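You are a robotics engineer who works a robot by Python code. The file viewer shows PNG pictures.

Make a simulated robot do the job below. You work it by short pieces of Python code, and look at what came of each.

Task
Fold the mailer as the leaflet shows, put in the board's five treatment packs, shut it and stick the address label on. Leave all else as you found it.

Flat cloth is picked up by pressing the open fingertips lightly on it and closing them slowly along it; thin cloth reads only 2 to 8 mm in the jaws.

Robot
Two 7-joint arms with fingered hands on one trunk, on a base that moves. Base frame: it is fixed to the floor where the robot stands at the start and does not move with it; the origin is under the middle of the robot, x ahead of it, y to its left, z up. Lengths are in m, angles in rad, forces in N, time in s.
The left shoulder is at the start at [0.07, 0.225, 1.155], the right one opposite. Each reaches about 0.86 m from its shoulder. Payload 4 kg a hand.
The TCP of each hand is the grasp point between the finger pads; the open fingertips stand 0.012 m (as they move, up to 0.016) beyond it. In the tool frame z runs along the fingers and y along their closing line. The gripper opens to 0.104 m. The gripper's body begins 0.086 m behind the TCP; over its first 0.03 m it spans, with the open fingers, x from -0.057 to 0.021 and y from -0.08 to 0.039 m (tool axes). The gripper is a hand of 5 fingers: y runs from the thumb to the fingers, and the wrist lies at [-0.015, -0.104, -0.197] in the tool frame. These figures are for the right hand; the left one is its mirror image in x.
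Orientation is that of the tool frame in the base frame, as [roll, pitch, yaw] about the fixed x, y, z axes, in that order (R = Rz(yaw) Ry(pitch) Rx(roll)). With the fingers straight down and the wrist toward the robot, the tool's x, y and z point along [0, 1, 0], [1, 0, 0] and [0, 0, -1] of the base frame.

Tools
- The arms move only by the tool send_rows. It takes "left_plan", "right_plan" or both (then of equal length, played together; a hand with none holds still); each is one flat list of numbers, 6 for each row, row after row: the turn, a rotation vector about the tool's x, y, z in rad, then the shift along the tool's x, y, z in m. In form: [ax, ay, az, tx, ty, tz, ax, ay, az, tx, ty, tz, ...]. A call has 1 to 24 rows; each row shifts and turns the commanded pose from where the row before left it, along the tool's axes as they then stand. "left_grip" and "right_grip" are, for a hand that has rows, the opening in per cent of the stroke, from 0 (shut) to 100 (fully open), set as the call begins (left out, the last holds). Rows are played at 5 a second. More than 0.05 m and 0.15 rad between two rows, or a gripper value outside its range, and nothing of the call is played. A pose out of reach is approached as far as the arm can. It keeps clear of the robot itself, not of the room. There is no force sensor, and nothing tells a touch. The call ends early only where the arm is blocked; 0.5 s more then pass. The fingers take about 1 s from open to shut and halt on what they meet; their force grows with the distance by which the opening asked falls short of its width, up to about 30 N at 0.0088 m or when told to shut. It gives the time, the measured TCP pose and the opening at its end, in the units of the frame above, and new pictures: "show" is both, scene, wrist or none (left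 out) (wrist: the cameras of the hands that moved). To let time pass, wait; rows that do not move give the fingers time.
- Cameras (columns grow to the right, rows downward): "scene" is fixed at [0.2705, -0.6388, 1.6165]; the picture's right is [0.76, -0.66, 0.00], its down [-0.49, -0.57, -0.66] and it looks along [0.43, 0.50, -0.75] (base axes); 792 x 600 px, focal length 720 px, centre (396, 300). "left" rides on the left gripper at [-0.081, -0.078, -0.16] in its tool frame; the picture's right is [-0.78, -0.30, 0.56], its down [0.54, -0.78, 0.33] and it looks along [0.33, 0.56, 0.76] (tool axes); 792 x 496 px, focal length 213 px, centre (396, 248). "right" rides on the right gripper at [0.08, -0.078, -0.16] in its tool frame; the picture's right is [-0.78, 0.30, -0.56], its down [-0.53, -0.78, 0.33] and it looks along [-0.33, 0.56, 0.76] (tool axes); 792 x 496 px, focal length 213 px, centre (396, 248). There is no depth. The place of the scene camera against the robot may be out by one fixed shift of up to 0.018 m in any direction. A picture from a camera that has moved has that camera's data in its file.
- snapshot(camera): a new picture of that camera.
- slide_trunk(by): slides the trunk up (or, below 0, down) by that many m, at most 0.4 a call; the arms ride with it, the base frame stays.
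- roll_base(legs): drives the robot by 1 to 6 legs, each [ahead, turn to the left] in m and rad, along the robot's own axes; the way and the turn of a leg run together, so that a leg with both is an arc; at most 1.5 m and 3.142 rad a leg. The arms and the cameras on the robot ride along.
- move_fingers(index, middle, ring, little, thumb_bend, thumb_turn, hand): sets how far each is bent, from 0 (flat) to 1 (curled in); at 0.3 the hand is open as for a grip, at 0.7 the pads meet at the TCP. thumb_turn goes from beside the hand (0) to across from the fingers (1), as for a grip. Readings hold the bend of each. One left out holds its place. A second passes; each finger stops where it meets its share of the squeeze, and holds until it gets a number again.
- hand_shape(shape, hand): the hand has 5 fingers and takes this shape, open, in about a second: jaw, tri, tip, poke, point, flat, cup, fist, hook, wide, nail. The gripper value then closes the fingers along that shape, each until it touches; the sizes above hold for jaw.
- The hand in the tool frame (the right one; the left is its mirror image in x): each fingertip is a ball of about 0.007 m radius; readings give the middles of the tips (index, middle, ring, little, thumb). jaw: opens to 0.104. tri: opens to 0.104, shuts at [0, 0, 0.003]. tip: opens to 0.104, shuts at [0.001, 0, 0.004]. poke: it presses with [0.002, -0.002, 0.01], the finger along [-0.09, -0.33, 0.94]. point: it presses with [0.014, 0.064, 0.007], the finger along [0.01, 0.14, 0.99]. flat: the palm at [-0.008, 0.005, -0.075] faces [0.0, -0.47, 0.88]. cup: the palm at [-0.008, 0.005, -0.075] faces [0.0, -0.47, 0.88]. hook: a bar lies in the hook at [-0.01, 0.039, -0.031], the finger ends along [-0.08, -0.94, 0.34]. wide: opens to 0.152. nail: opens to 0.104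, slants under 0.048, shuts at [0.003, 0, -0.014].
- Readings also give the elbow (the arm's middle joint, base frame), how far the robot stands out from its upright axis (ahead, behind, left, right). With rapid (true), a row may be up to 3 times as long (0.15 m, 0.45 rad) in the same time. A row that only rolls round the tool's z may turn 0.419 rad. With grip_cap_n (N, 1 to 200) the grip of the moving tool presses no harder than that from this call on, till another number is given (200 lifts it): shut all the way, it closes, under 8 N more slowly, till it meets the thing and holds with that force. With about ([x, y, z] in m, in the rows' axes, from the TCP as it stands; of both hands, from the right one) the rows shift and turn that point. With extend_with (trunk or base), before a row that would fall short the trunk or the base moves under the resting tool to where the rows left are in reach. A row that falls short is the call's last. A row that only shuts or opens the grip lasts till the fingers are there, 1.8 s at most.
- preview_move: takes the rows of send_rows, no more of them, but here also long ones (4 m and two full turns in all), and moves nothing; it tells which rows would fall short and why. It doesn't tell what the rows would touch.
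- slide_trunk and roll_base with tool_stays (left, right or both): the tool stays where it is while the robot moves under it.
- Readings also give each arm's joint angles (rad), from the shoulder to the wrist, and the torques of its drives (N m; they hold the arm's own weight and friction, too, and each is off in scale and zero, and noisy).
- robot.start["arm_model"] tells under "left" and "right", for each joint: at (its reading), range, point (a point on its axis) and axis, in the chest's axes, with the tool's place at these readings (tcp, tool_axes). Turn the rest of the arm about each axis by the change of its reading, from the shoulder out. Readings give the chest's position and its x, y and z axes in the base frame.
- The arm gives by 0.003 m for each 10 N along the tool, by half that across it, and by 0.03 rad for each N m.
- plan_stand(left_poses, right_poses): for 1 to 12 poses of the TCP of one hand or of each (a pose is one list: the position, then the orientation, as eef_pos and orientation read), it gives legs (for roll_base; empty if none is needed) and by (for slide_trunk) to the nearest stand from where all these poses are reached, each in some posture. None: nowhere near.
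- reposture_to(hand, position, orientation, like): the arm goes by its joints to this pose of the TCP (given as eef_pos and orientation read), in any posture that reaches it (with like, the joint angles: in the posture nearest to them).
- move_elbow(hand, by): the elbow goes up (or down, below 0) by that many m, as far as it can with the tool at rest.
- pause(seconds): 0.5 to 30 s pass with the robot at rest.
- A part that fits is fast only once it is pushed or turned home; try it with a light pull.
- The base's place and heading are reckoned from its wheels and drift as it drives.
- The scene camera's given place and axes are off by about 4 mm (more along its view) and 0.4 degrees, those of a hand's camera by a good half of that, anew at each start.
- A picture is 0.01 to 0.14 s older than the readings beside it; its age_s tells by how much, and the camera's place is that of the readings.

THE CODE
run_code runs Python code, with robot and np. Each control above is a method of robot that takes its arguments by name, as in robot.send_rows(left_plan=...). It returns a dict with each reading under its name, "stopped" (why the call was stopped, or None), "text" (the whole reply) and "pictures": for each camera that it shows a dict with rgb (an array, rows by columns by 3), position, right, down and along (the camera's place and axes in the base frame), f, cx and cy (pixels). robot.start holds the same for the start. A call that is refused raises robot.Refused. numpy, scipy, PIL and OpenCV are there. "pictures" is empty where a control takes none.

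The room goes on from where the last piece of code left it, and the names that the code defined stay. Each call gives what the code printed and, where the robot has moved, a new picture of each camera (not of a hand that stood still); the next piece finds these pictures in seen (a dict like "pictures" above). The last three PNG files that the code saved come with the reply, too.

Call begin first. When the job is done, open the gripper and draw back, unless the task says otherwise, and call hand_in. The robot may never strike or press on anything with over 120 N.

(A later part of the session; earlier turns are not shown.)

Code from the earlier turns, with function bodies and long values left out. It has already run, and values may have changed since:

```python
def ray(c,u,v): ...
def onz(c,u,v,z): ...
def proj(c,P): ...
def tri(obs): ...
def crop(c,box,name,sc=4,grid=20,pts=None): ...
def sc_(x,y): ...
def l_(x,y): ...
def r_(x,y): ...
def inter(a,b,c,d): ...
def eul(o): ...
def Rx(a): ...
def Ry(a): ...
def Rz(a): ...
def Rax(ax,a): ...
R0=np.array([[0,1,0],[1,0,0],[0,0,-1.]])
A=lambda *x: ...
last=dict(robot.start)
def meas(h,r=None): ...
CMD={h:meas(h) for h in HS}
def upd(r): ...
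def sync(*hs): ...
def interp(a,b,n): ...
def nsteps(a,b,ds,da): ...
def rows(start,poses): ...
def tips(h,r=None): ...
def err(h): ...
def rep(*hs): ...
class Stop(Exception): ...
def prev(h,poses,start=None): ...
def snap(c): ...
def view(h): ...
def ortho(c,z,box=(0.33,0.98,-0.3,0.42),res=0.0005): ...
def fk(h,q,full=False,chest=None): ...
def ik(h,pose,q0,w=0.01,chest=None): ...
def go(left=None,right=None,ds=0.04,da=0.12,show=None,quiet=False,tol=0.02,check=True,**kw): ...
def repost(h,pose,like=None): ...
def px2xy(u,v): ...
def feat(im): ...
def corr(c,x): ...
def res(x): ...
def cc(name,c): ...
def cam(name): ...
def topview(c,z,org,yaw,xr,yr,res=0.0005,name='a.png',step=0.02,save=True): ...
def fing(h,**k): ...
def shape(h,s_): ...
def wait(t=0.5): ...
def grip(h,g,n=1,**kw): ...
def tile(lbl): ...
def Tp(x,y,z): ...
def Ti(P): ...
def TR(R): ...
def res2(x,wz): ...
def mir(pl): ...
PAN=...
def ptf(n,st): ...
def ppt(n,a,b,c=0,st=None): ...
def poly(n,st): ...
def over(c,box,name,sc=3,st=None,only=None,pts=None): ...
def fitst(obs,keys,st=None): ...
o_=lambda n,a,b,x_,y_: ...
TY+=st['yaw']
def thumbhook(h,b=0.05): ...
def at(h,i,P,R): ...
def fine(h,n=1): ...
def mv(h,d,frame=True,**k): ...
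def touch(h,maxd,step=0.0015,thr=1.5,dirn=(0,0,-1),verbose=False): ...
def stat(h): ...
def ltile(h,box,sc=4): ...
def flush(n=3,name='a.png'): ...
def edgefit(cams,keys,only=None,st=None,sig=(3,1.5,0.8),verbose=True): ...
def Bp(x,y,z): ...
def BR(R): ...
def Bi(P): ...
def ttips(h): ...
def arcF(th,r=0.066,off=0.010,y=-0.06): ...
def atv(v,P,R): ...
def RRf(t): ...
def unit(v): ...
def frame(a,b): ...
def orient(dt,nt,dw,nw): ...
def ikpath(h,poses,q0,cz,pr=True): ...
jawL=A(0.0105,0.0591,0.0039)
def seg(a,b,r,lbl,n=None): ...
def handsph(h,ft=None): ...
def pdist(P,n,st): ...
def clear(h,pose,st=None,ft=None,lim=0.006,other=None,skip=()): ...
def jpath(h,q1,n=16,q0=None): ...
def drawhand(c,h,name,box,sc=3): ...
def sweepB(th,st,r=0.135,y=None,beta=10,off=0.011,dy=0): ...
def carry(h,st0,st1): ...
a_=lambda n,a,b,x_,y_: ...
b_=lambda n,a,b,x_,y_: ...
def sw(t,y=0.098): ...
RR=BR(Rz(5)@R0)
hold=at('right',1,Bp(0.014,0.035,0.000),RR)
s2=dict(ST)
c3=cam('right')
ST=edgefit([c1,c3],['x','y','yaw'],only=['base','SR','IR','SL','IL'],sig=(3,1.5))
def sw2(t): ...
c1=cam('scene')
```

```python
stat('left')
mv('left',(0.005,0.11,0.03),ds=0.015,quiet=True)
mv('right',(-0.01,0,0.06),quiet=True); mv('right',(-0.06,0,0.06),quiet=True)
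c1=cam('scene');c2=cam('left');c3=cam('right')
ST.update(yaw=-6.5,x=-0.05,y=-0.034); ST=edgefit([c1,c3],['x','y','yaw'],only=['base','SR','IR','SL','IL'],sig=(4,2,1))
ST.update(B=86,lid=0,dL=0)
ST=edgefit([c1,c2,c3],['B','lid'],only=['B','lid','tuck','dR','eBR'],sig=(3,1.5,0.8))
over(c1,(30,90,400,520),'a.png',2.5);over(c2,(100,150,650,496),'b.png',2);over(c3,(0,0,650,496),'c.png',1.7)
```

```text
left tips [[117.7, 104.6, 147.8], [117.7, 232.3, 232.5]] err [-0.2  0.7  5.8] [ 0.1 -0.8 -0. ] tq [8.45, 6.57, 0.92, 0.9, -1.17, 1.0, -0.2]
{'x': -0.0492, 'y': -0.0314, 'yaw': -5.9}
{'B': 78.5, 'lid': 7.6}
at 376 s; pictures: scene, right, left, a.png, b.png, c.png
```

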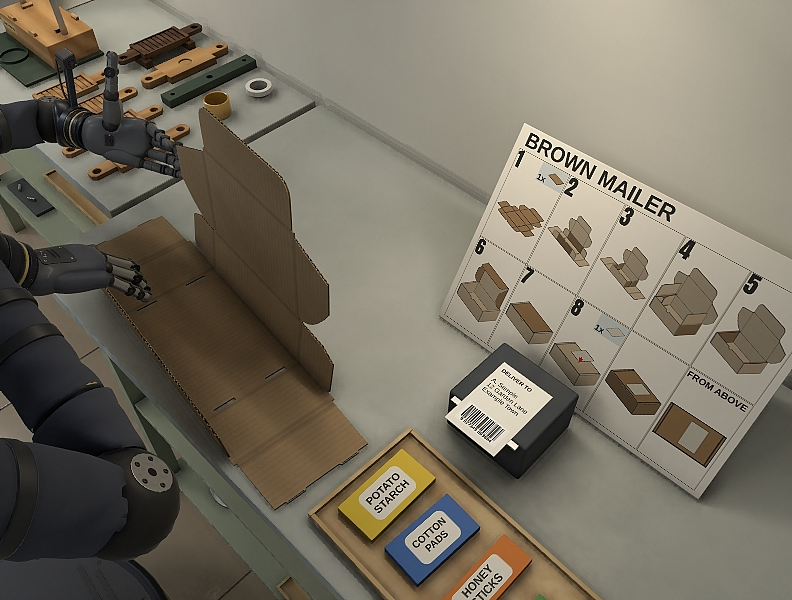

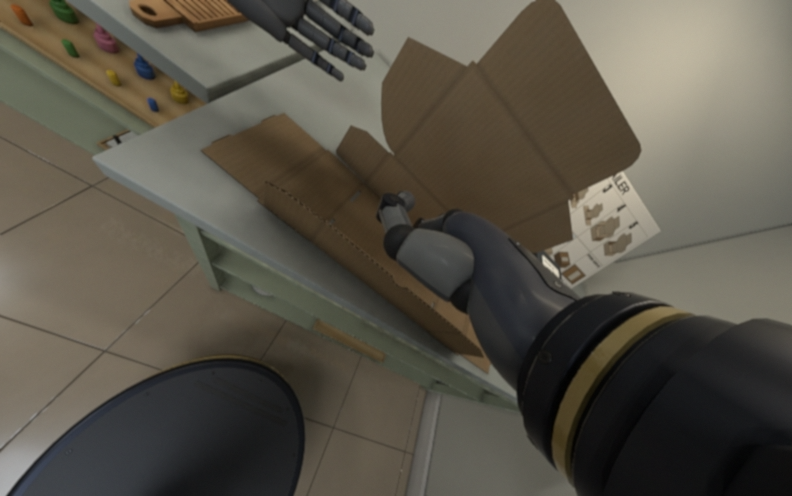

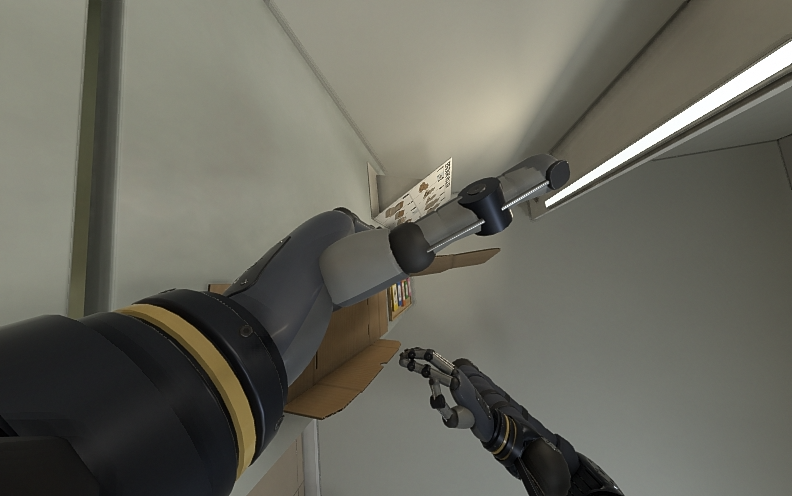

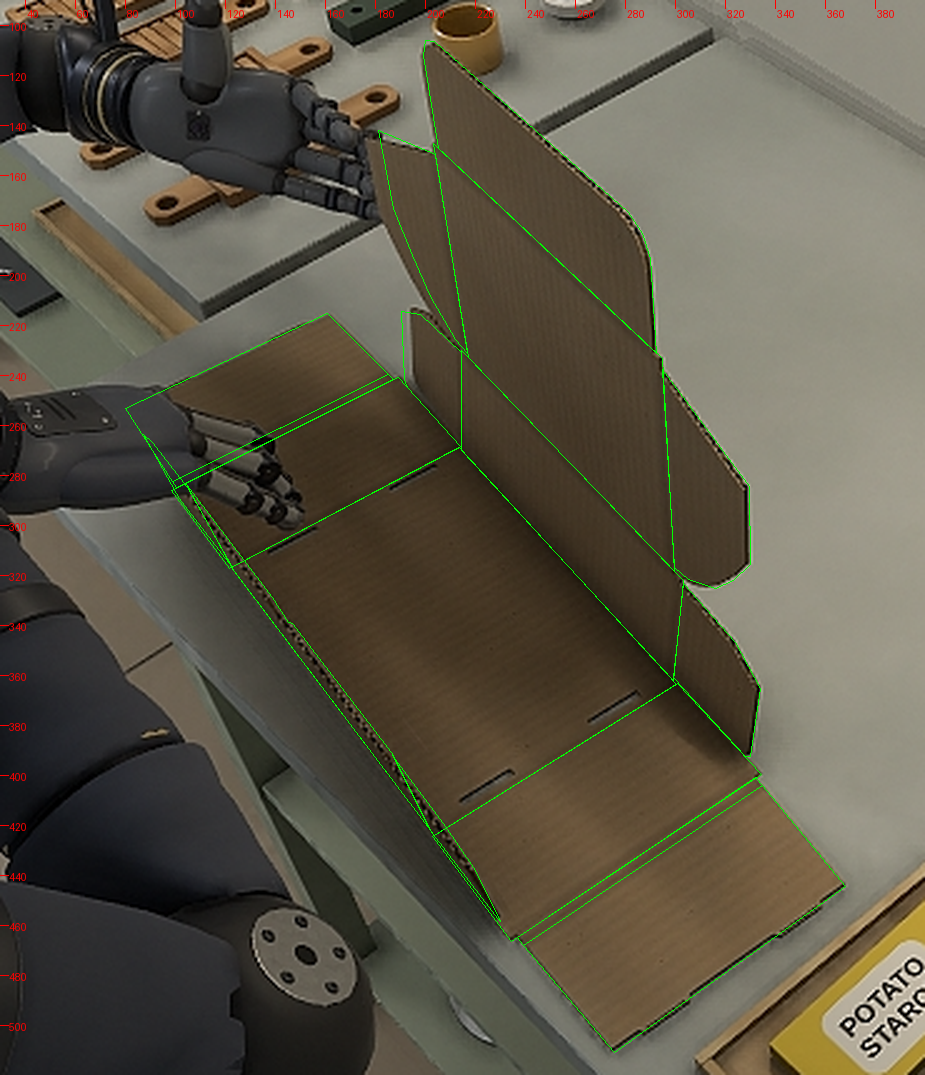

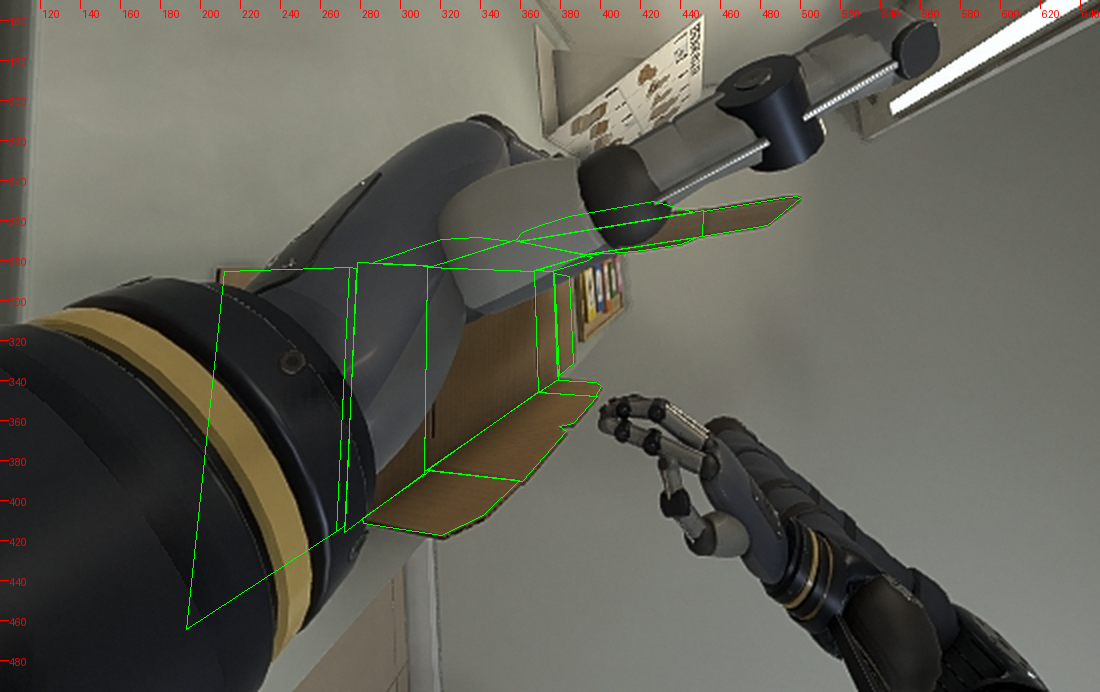

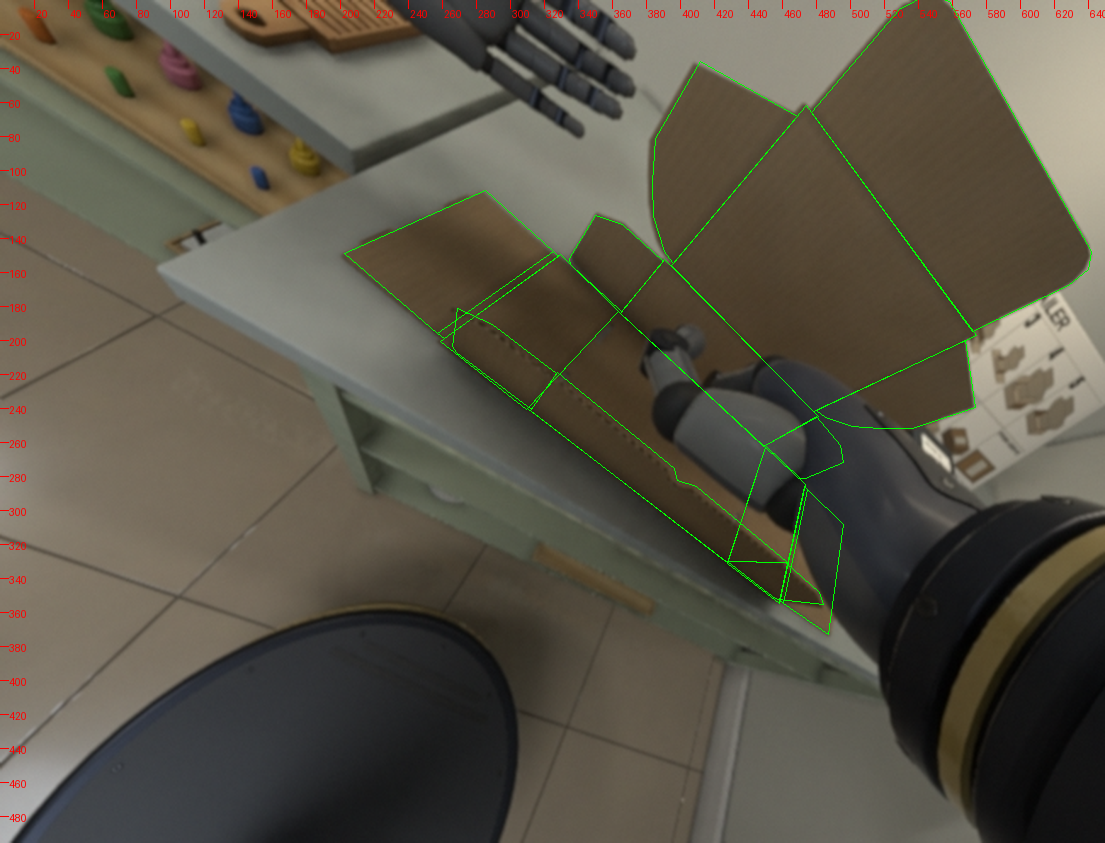

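```python
ST.update(eBL=-8,dL=10)
fing('left',index=0.35,middle=0.35,ring=0.33,little=0.25); wait(1); print(last['left_fingertips'])
midL=np.array(last['left_fingertips'][1])
def sw3(th,r=0.066,y=0.085,p=48,beta=-12,off=0.0115):
    s2=dict(ST,B=th); R,t=ptf('B',s2); P=t+R@A(0.0765+r,y,-off)
    p=np.radians(p);b=np.radians(beta)
    Q=Rax((0,0,1),beta)@orient((0,0,1),(0,1,0),A(0,-np.cos(p),np.sin(p)),(0,0,-1))
    return atv(midL,P,R@Q)
RR=BR(Rz(5)@R0); hold=at('right',1,Bp(0.012,0.055,0.000),RR)
for t in (70,80,100,118):
    s2=dict(ST,B=max(t,78.5)); print(t,clear('left',sw3(t),s2,lim=0.012,other=(hold,)),clear('right',hold,s2,lim=0.008,skip=('base',)))
ikpath('left',[sw3(68,y=0.2)]+[sw3(t) for t in (68,90,118)],last['left_joint angles'],1.275);
print(prev('left',[sw3(68,y=0.2)]+[sw3(t) for t in (68,90,118)]))
```

```text
[[-0.0059, 0.0521, 0.0036], [0.0107, 0.0531, 0.0039], [0.0271, 0.0564, 0.0012], [0.0451, 0.059, -0.02], [-0.1077, -0.0292, -0.0807]]
70 {'middle_tip/B': 12} {'thumbmc/F': 4, 'index/table': 6, 'index_tip/table': -2, 'middle/table': 4, 'middle_tip/table': -4, 'ring_tip/table': 1}
80 {'index/B': 9, 'index_tip/B': 3, 'middle/B': 9, 'middle_tip/B': 2, 'ring_tip/B': 6, 'index/lid': 8, 'index_tip/lid': 2, 'middle_tip/lid': 8} {'thumbmc/F': 4, 'index/table': 6, 'index_tip/table': -2, 'middle/table': 4, 'middle_tip/table': -4, 'ring_tip/table': 1}
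100 {'index/B': 9, 'index_tip/B': 3, 'middle/B': 9, 'middle_tip/B': 2, 'ring_tip/B': 6, 'index/lid': 8, 'index_tip/lid': 2, 'middle_tip/lid': 8} {'thumbmc/F': 4, 'index/table': 6, 'index_tip/table': -2, 'middle/table': 4, 'middle_tip/table': -4, 'ring_tip/table': 1}
118 {'index/B': 9, 'index_tip/B': 3, 'middle/B': 9, 'middle_tip/B': 2, 'ring_tip/B': 6, 'index/lid': 8, 'index_tip/lid': 2, 'middle_tip/lid': 8} {'thumbmc/F': 4, 'index/table': 6, 'index_tip/table': -2, 'middle/table': 4, 'middle_tip/table': -4, 'ring_tip/table': 1}
[ 0.96  0.39 -0.72  0.13  2.04 -1.75 -0.21] 0.817 elbow [0.33 0.34 1.11] wrist [0.58 0.45 0.96]
[ 0.96  0.22 -0.72  0.13  2.05 -1.67 -0.17] 0.596 elbow [0.34 0.29 1.1 ] wrist [0.6  0.34 0.94]
[ 0.96  0.22 -0.71  0.13  2.   -1.69 -0.55] 0.263 elbow [0.34 0.28 1.1 ] wrist [0.6  0.34 0.94]
[ 0.73  0.37 -0.64  0.6   2.01 -1.54 -0.83] 0.0 elbow [0.29 0.33 1.05] wrist [0.57 0.34 0.93]
left hand would fall short: row 1, 2, 3, 4 (row 1: the arm is stretched; short by 0.073 m and 0.506 rad; another posture of the arm reaches the last pose; with extend_with the robot looks for a place from which the rows are in reach)
left fingertips at the last pose, as now bent (base frame): [[0.545, 0.094, 0.876], [0.553, 0.097, 0.861], [0.565, 0.101, 0.85], [0.588, 0.116, 0.845], [0.495, 0.188, 0.989]]
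at 379 s; pictures: scene
```

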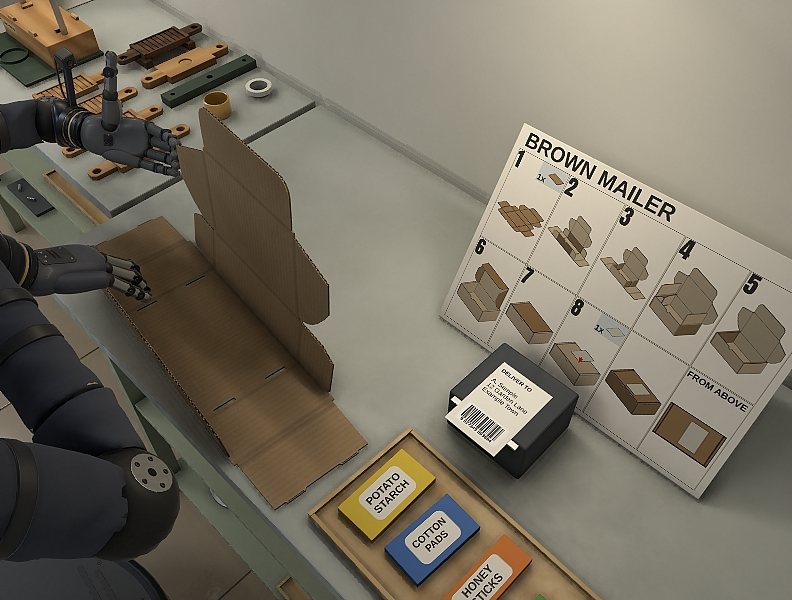

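```python
def wristd(h,pose,cz):
    w=pose[0]+pose[1]@A(0.015 if h=='left' else -0.015,-0.104,-0.197); return np.linalg.norm(w-A(0.07,0.225 if h=='left' else -0.225,cz))
for p_ in (25,32,40):
  for b_ in (-10,-20):
    o=clear('left',sw3(76,p=p_,beta=b_),ST,lim=0.006); o={k:v for k,v in o.items() if not k.endswith(('/B','/lid'))}
    o2=clear('left',sw3(118,p=p_,beta=b_),dict(ST,B=118),lim=0.006); o2={k:v for k,v in o2.items() if not k.endswith(('/B','/lid'))}
    print(p_,b_,[round(wristd('left',sw3(72,y=y_,p=p_,beta=b_),cz),3) for cz in (1.275,1.15) for y_ in (0.085,0.19)],o,o2)
```

```text
25 -10 [np.float64(0.625), np.float64(0.654), np.float64(0.562), np.float64(0.594)] {'palm/eBL': -8, 'little/eBL': 3, 'thumb/dL': -2, 'thumb_tip/dL': 2} {'palm/eBL': -9, 'little/eBL': 1, 'thumb/dL': -4, 'thumb_tip/dL': -1}
25 -20 [np.float64(0.611), np.float64(0.639), np.float64(0.556), np.float64(0.587)] {'palm/eBL': 1, 'little/eBL': 6, 'thumbmc/dL': -6, 'thumb/dL': -8, 'thumb_tip/dL': 5} {'palm/eBL': 0, 'little/eBL': 4, 'thumbmc/dL': -2, 'thumb/dL': -4, 'thumb_tip/dL': 4}
32 -10 [np.float64(0.654), np.float64(0.683), np.float64(0.593), np.float64(0.624)] {'palm/eBL': 2} {'palm/eBL': 0, 'thumb/dL': 5}
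32 -20 [np.float64(0.641), np.float64(0.669), np.float64(0.587), np.float64(0.617)] {'thumbmc/dL': 3} {'thumbmc/dL': -2, 'thumb/dL': 0}
40 -10 [np.float64(0.688), np.float64(0.715), np.float64(0.628), np.float64(0.657)] {} {}
40 -20 [np.float64(0.675), np.float64(0.702), np.float64(0.622), np.float64(0.65)] {} {}
at 379 s; pictures: none, as the robot has not moved
```

```python
def trunk(by,stay='both'):
    r=upd(robot.slide_trunk(by=by,tool_stays=stay) if stay else robot.slide_trunk(by=by)); 
    print('trunk',r['chest position'],r['stopped']); sync()
trunk(-0.135)
fing('left',thumb_bend=0.9); wait(1); print(last['left_fingertips'][4])
go(right=[(hold[0]+A(0,0,0.1),RR),(hold[0]+A(0,0,0.03),RR)],quiet=True); fine('right'); go(right=hold,ds=0.008,quiet=True); stat('right')
W=[sw3(66,y=0.2,p=28,beta=-15,r=0.09),sw3(66,y=0.13,p=32,beta=-15),sw3(70,p=35,beta=-15)]
for w in W: print(clear('left',w,lim=0.008))
print(prev('left',W+[sw3(t,p=35,beta=-15) for t in (90,118)]))
```

```text
trunk [-0.0001, 0.0003, 1.1405] None
[-0.0575, 0.0358, -0.0489]
right tips [[8.5, 71.7, 10.0], [-10.9, 102.8, 63.8]] err [-0.7  0.5  6.2] [ 0.2 -1.5 -0.1] tq [9.94, -0.15, 1.46, -0.77, 0.58, -0.11, -0.06]
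{}
{}
{}
every row is in reach
left fingertips at the last pose, as now bent (base frame): [[0.546, 0.09, 0.877], [0.554, 0.094, 0.863], [0.566, 0.099, 0.852], [0.585, 0.118, 0.847], [0.532, 0.128, 0.942]]
at 388 s; pictures: scene, right, left
```

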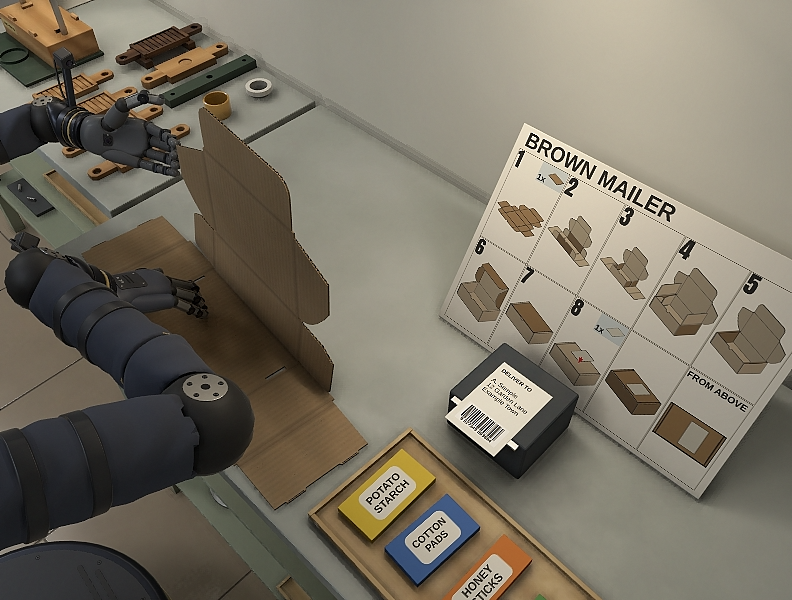

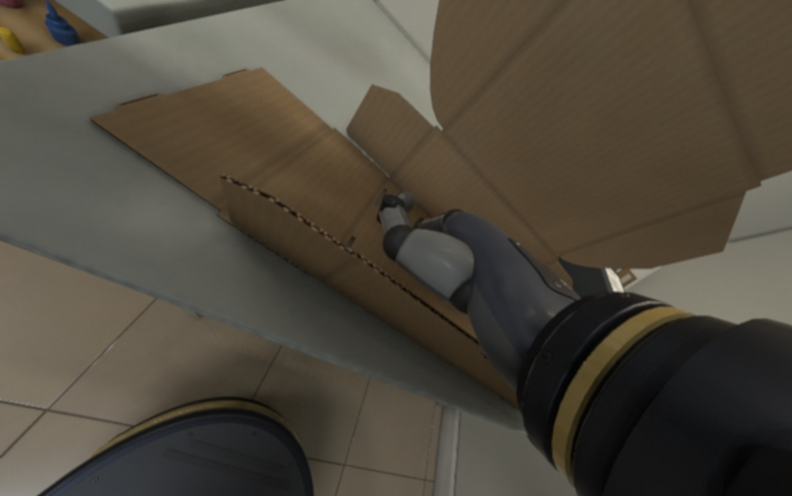

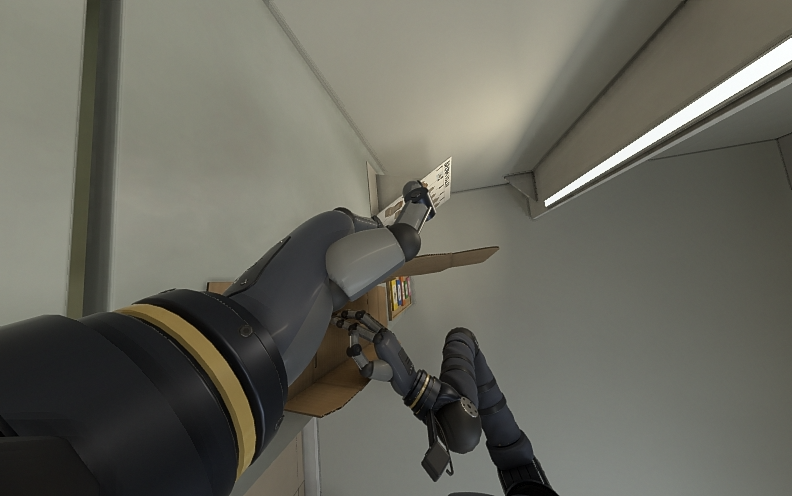

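```python
def armclear(h,st):
    pts=fk(h,last[h+'_joint angles'],True)[2]; P=np.array([pts[3]+(pts[5]-pts[3])*t for t in np.linspace(0,1,12)])
    return min((pdist(P,n,st).min()-0.05,n) for n in PAN), pts[3]
s2=dict(ST,B=119); print(armclear('right',s2))
if armclear('right',s2)[0][0]<0.015:
    upd(robot.move_elbow(hand='right',by=-0.04)); print(armclear('right',s2)); stat('right')
go(left=W,quiet=True,ds=0.025); stat('left')
S3=lambda t: sw3(t,p=35,beta=-15)
go(left=[S3(t) for t in range(74,119,4)],quiet=True); stat('left'); stat('right'); wait(0.5)
c1=cam('scene'); c3=cam('right'); over(c1,(30,150,400,520),'a.png',2,st=dict(ST,B=116)); over(c3,(150,0,600,300),'b.png',2,st=dict(ST,B=116))
go(left=[S3(t) for t in range(114,73,-4)],quiet=True); wait(1)
ST['B']=87; c1=cam('scene'); c3=cam('right')
ST=edgefit([c1,c3],['x','y','yaw'],only=['base','SR','IR','SL','IL'],sig=(2,1))
ST=edgefit([c1,c3],['B','lid'],only=['B','lid','tuck','dR','eBR'],sig=(3,1.5,0.8))
over(c1,(30,90,400,520),'c.png',2)
```

```text
((np.float64(0.0026105914326933002), 'tuck'), array([ 0.3784, -0.2563,  1.0329]))
((np.float64(0.018395248930566543), 'tuck'), array([ 0.3636, -0.2594,  0.9942]))
right tips [[8.0, 71.5, 9.8], [-11.5, 102.7, 63.5]] err [-1.2  0.3  5.9] [ 0.1 -1.6 -0.1] tq [10.06, -0.08, 1.62, -0.84, 0.55, -0.16, -0.08]
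left tips [[114.2, 81.1, 76.3], [153.5, 118.5, 129.6]] err [-0.8 -0.3  2.4] [-0.3 -0.3  0.1] tq [17.88, 3.88, 4.15, 5.1, 0.86, 0.24, -0.01]
left tips [[48.2, 80.8, 79.9], [29.0, 121.1, 141.3]] err [-0.1 -0.1  1.3] [ 0.2 -0.   0.1] tq [13.62, 4.91, 3.79, 4.86, 0.62, 0.07, -0.03]
right tips [[8.2, 71.5, 9.9], [-11.4, 102.8, 63.1]] err [-1.   0.3  6. ] [ 0.1 -1.7 -0.1] tq [10.25, -0.68, 1.66, -0.62, 0.61, -0.25, -0.09]
{'x': -0.0497, 'y': -0.0317, 'yaw': -5.9}
{'B': 84.0, 'lid': 7.7}
at 399 s; pictures: scene, left, a.png, b.png, c.png
```

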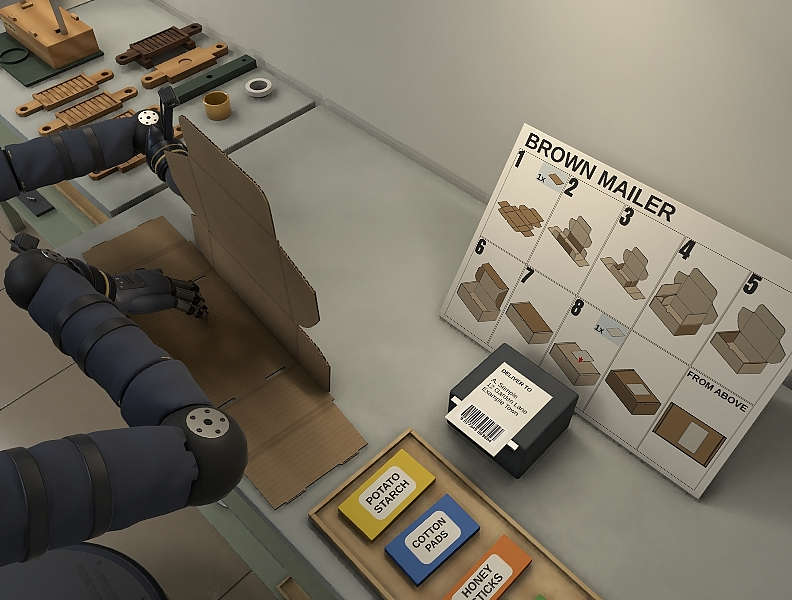

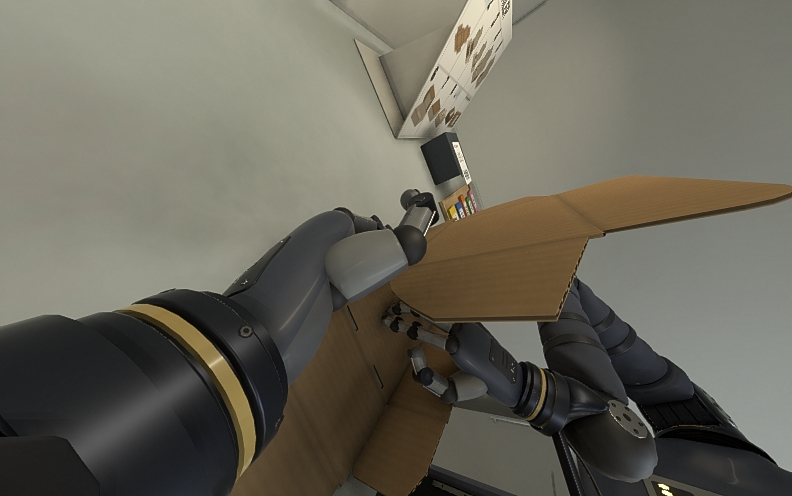

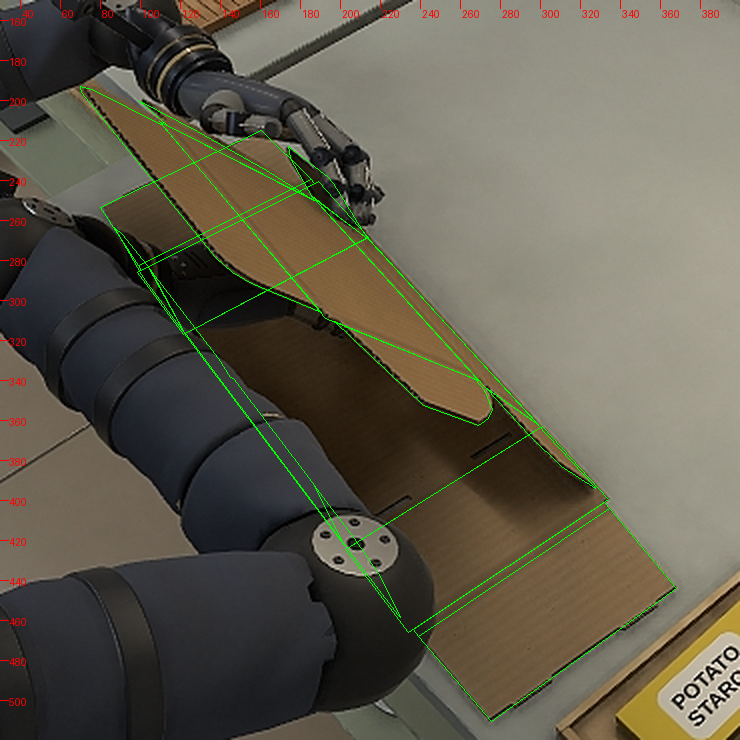

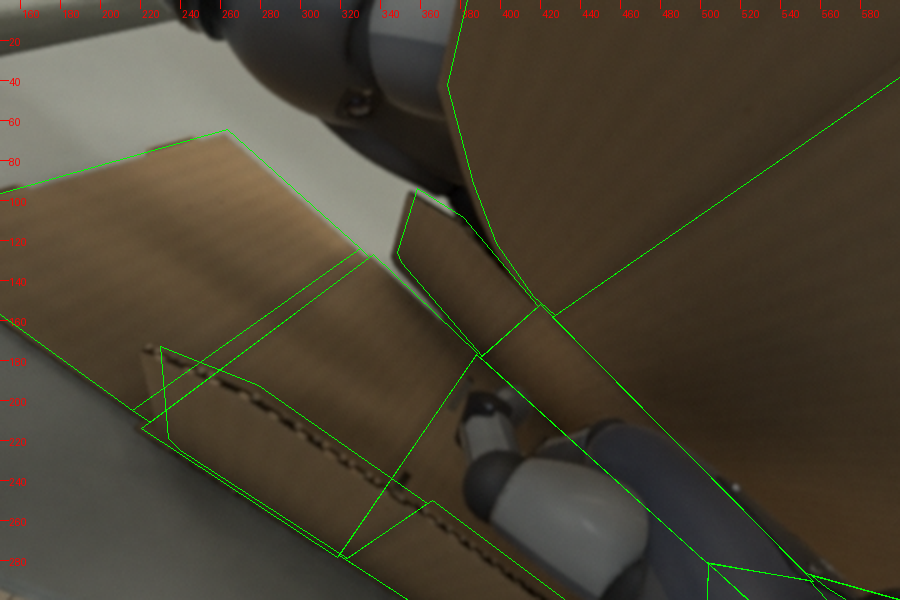

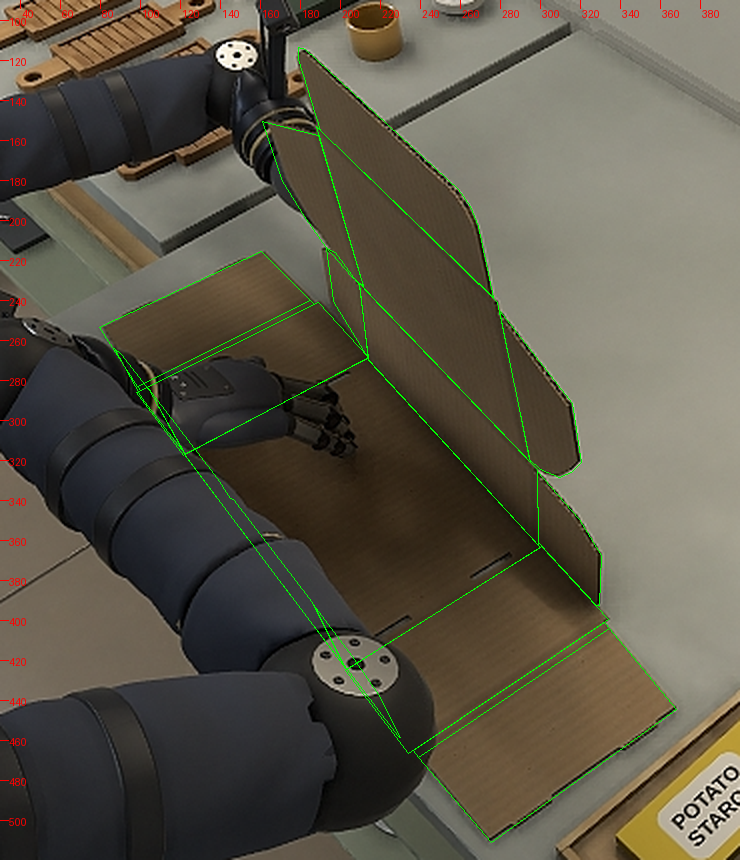

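```python
go(left=[S3(t) for t in list(range(78,123,4))+[123.5]],quiet=True); stat('left'); wait(1.0)
go(left=[S3(t) for t in range(120,73,-4)],quiet=True); wait(0.5)
go(left=W[::-1],quiet=True,ds=0.025); mv('left',(-0.05,0.06,0.06),quiet=True)
mv('right',(0.0,0,0.03),quiet=True); mv('right',(-0.01,0,0.06),quiet=True); mv('right',(-0.04,-0.05,0.03),quiet=True)
trunk(0.135)
go(right=(Bp(-0.1,-0.12,0.14),BR(Rz(30)@R0)),quiet=True)
ST['B']=89; c1=cam('scene'); c3=cam('right'); c2=cam('left')
ST=edgefit([c1,c3],['x','y','yaw'],only=['base','SR','IR','SL','IL'],sig=(2,1))
ST=edgefit([c1,c3,c2],['B','lid'],only=['B','lid','tuck','dR','eBR'],sig=(2,1.5,0.8))
over(c3,(0,0,600,400),'a.png',2);over(c2,(250,150,650,496),'b.png',2)
```

```text
left tips [[40.0, 81.6, 74.2], [21.7, 123.2, 129.2]] err [ 0.   0.2 -1. ] [ 0.  -0.2  0.1] tq [12.08, 6.15, 3.97, 4.51, 0.73, -0.18, -0.27]
trunk [-0.0001, 0.0004, 1.2783] None
{'x': -0.0493, 'y': -0.0319, 'yaw': -6.0}
{'B': 91.2, 'lid': 8.6}
at 416 s; pictures: scene, right, left, a.png, b.png
```

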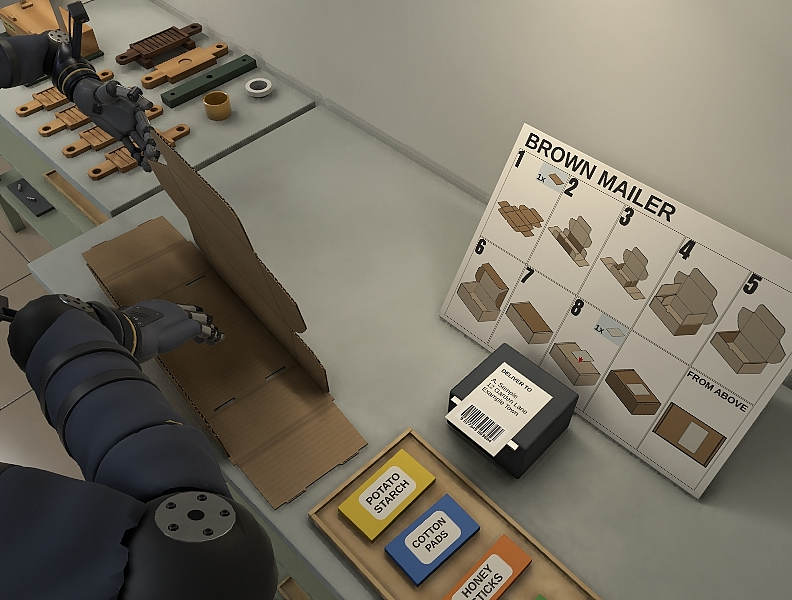

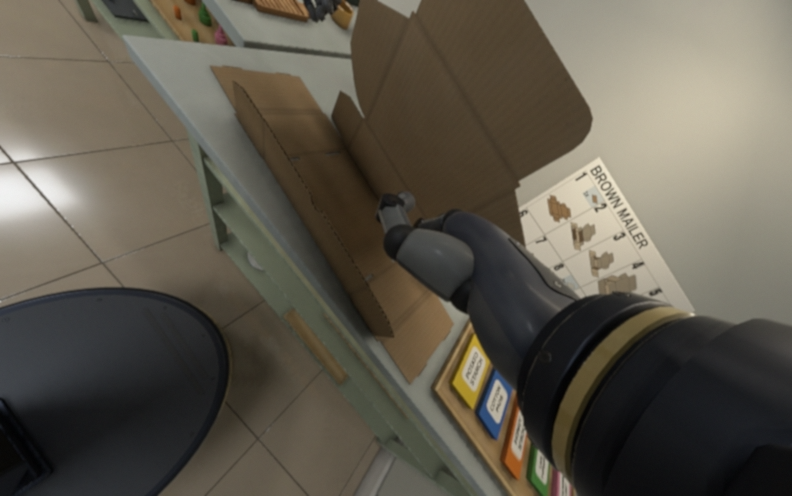

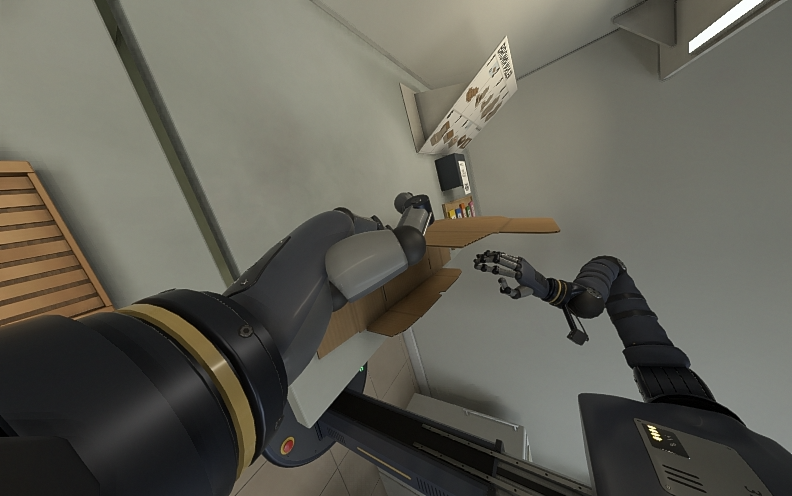

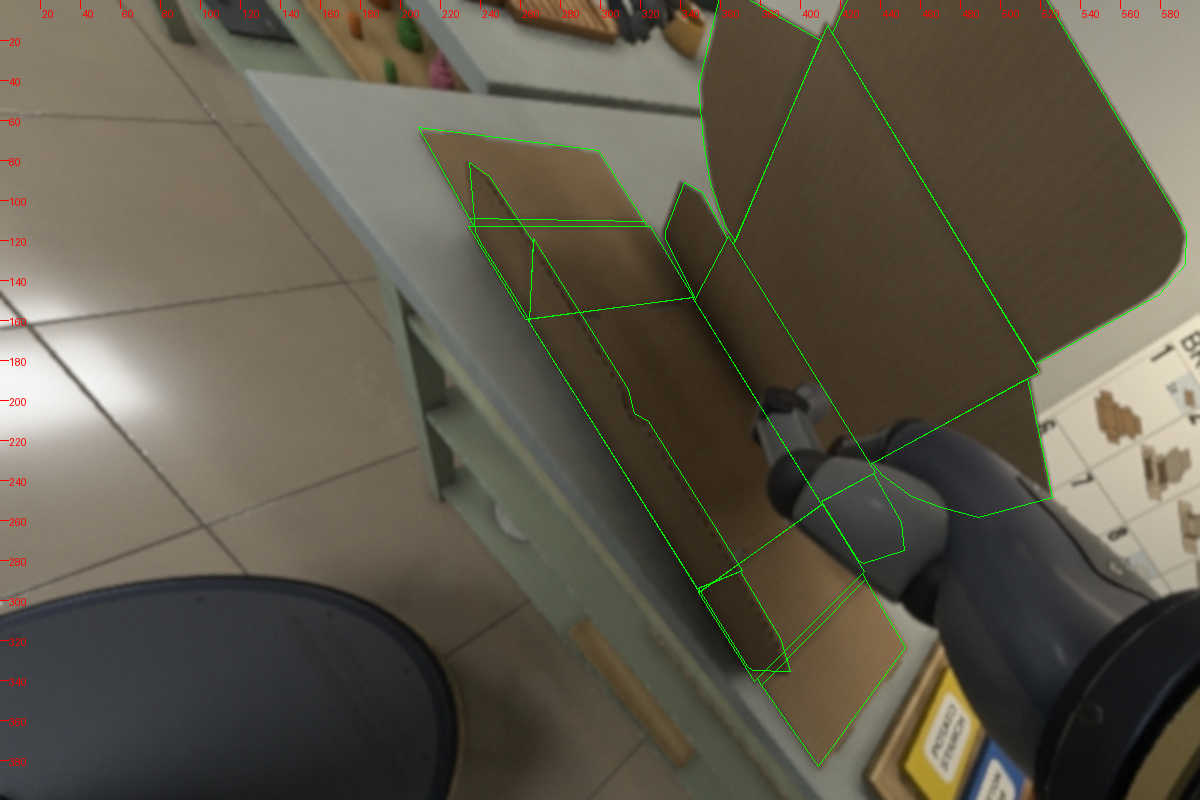

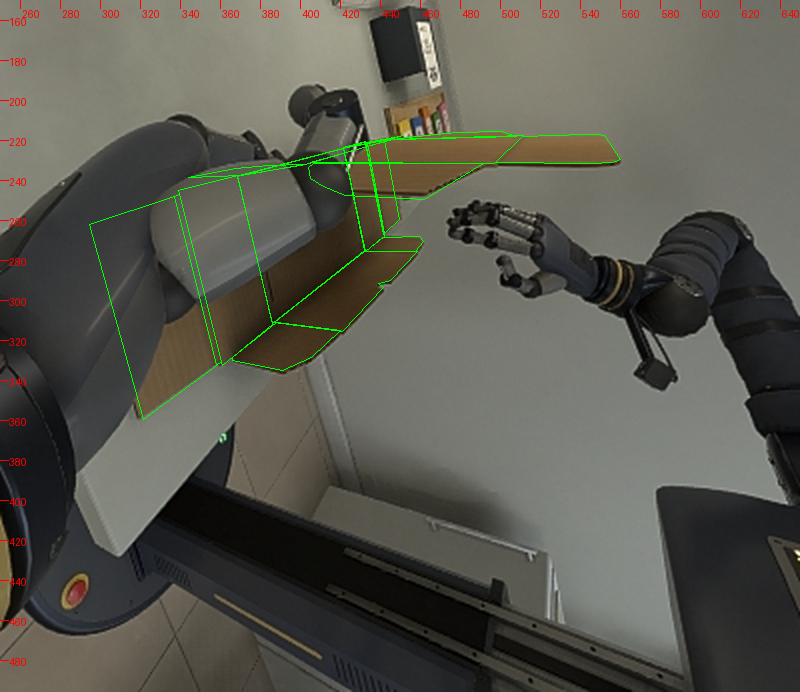

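```python
ST.update(F=86,dL=9,eBL=-5)
shape('left','point'); shape('right','jaw'); wait(2); print(last['left_fingertips'],last['right_fingertips'])
def holdpose(h,x=-0.02,y=0.04,z=0.007,yaw=80):
    sg=1 if h=='left' else -1; return (Bp(x,sg*y,z),BR(Rz(-sg*yaw)@R0))
def earpose(h,ear,th,r=0.058,z=0.036,off=0.0105,yaw=None,tilt=None,tip=None):
    sg=1 if ear[2]=='L' else -1; fb=1 if ear[1]=='B' else -1
    s2=dict(ST);s2[ear]=th; P=ppt(ear,fb*(76.5+z*1000),sg*(115+r*1000),-off*1000,st=s2)
    if yaw is None: yaw=np.interp(th,[0,40,120],[70,65,40]) if fb>0 else np.interp(th,[0,60,120],[15,45,75])
    if tilt is None: tilt=np.interp(th,[0,40,120],[0,5,15]) if fb>0 else 15
    tip=np.array(last[h+'_fingertips'][0]) if tip is None else tip
    return atv(tip,P,BR(Rz(-sg*yaw)@Ry(-tilt)@R0))
hp=holdpose('right'); print(clear('right',hp,lim=0.012,skip=('base',)))
for t in (-20,0,20,40,60,90,120):
    ps=earpose('left','eBL',t,r=np.interp(t,[0,30],[0.063,0.058])); print(t,clear('left',ps,dict(ST,eBL=max(t,-5)),lim=0.008,other=(hp,)),round(wristd('left',ps,1.278),3))
```

```text
[[-0.0131, 0.0637, -0.0003], [0.0095, -0.0067, -0.0579], [0.0252, -0.0107, -0.063], [0.0371, -0.0105, -0.067], [-0.0181, 0.0312, -0.0277]] [[0.0058, 0.0541, 0.0036], [-0.0118, 0.0592, 0.0044], [-0.0277, 0.0601, -0.0002], [-0.0434, 0.0553, -0.0179], [0.0001, -0.0586, 0.0023]]
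{'index/table': 8, 'index_tip/table': -1, 'middle/table': 6, 'middle_tip/table': -1, 'ring/table': 12, 'ring_tip/table': 3, 'thumb/table': 7, 'thumb_tip/table': 1}
-20 {} 0.577
0 {'index/eBL': 0, 'index_tip/eBL': 1} 0.561
20 {'index/eBL': 1, 'index_tip/eBL': 1} 0.538
40 {'index/eBL': 1, 'index_tip/eBL': 1} 0.517
60 {'index/eBL': 2, 'index_tip/eBL': 1} 0.486
90 {'index/eBL': 3, 'index_tip/eBL': 1} 0.449
120 {'index/eBL': 4, 'index_tip/eBL': 1} 0.428
at 420 s; pictures: scene, right, left
```

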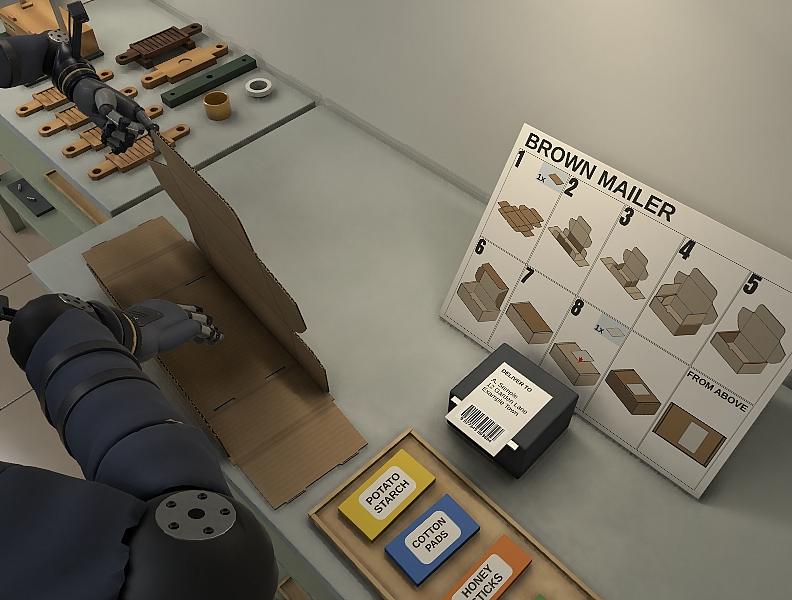

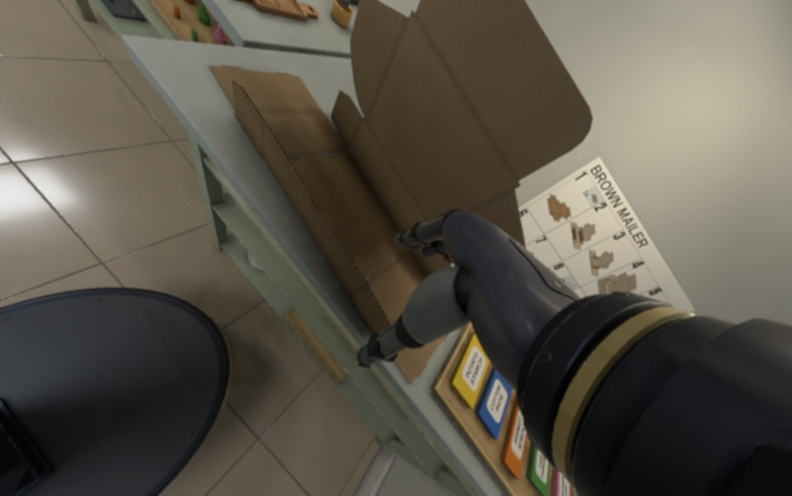

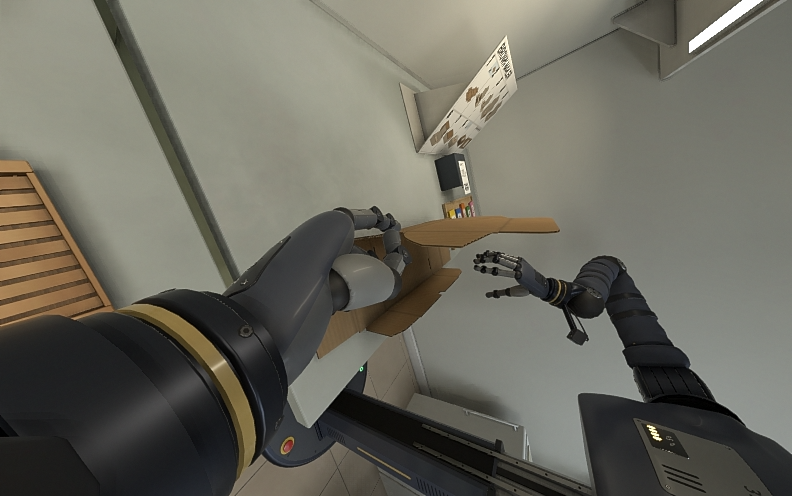

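```python
def pathclear(h,W,st=None,lim=0.004,skip=(),start=None):
    W=[W] if isinstance(W,tuple) else W; cur=start or CMD[h]; out={}; h2='left' if h=='right' else 'right'
    for w in W:
        for ps in interp(cur,w,nsteps(cur,w,0.015,0.1)):
            for k,v in clear(h,ps,st,lim=lim,other=(CMD[h2],),skip=skip).items():
                if v<lim*1000+(10 if 'other' in k else 0): out[k]=min(v,out.get(k,99))
        cur=w
    return out
def sgo(h,W,lim=0.004,skip=(),**k):
    o=pathclear(h,W,lim=lim,skip=skip)
    if o: print('NOT CLEAR',h,o); raise Stop('clear')
    return go(**{h:W},quiet=True,**k)
def up(ps,dz,dx=0,dy=0): return (ps[0]+BR(np.eye(3))@A(dx,dy,dz),ps[1])
def dohold(h,hp):
    sgo(h,[up(hp,0.12),up(hp,0.025)]); fine(h); go(**{h:hp},ds=0.008,quiet=True); stat(h)
dohold('right',hp)
e0=earpose('left','eBL',-22,r=0.063)
sgo('left',[up(e0,0.06,0,0.06),up(e0,0,0,0.04)]); fine('left'); sgo('left',e0)
EP=lambda h,e,t: earpose(h,e,t,r=np.interp(t,[0,30],[0.063,0.058]))
go(left=[EP('left','eBL',t) for t in range(-15,121,7)],quiet=True); stat('left'); wait(0.5)
c1=cam('scene'); c3=cam('right'); over(c1,(60,150,300,380),'a.png',3,st=dict(ST,eBL=118))
go(left=[EP('left','eBL',t) for t in range(111,68,-7)],quiet=True); mv('left',(-0.02,0.04,0.0),quiet=True)
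ST['eBL']=88;c1=cam('scene'); c3=cam('right'); c2=cam('left'); over(c1,(60,150,300,380),'b.png',3);over(c2,(330,100,650,400),'c.png',3)
```

```text
right tips [[-16.8, 16.4, 9.5], [-31.1, -95.6, 8.2]] err [-0.4  2.1  4.9] [ 1.2 -1.  -0.2] tq [10.97, -0.35, 0.16, -0.91, -0.3, -0.8, -0.19]
left tips [[19.2, 98.6, 33.4], [-13.0, 119.9, 51.8]] err [ 0.1  1.9 -1.1] [ 0.2  0.1 -0.3] tq [9.83, 6.11, 4.13, 5.19, -0.06, 1.3, -0.06]
at 441 s; pictures: scene, right, left, a.png, b.png, c.png
```

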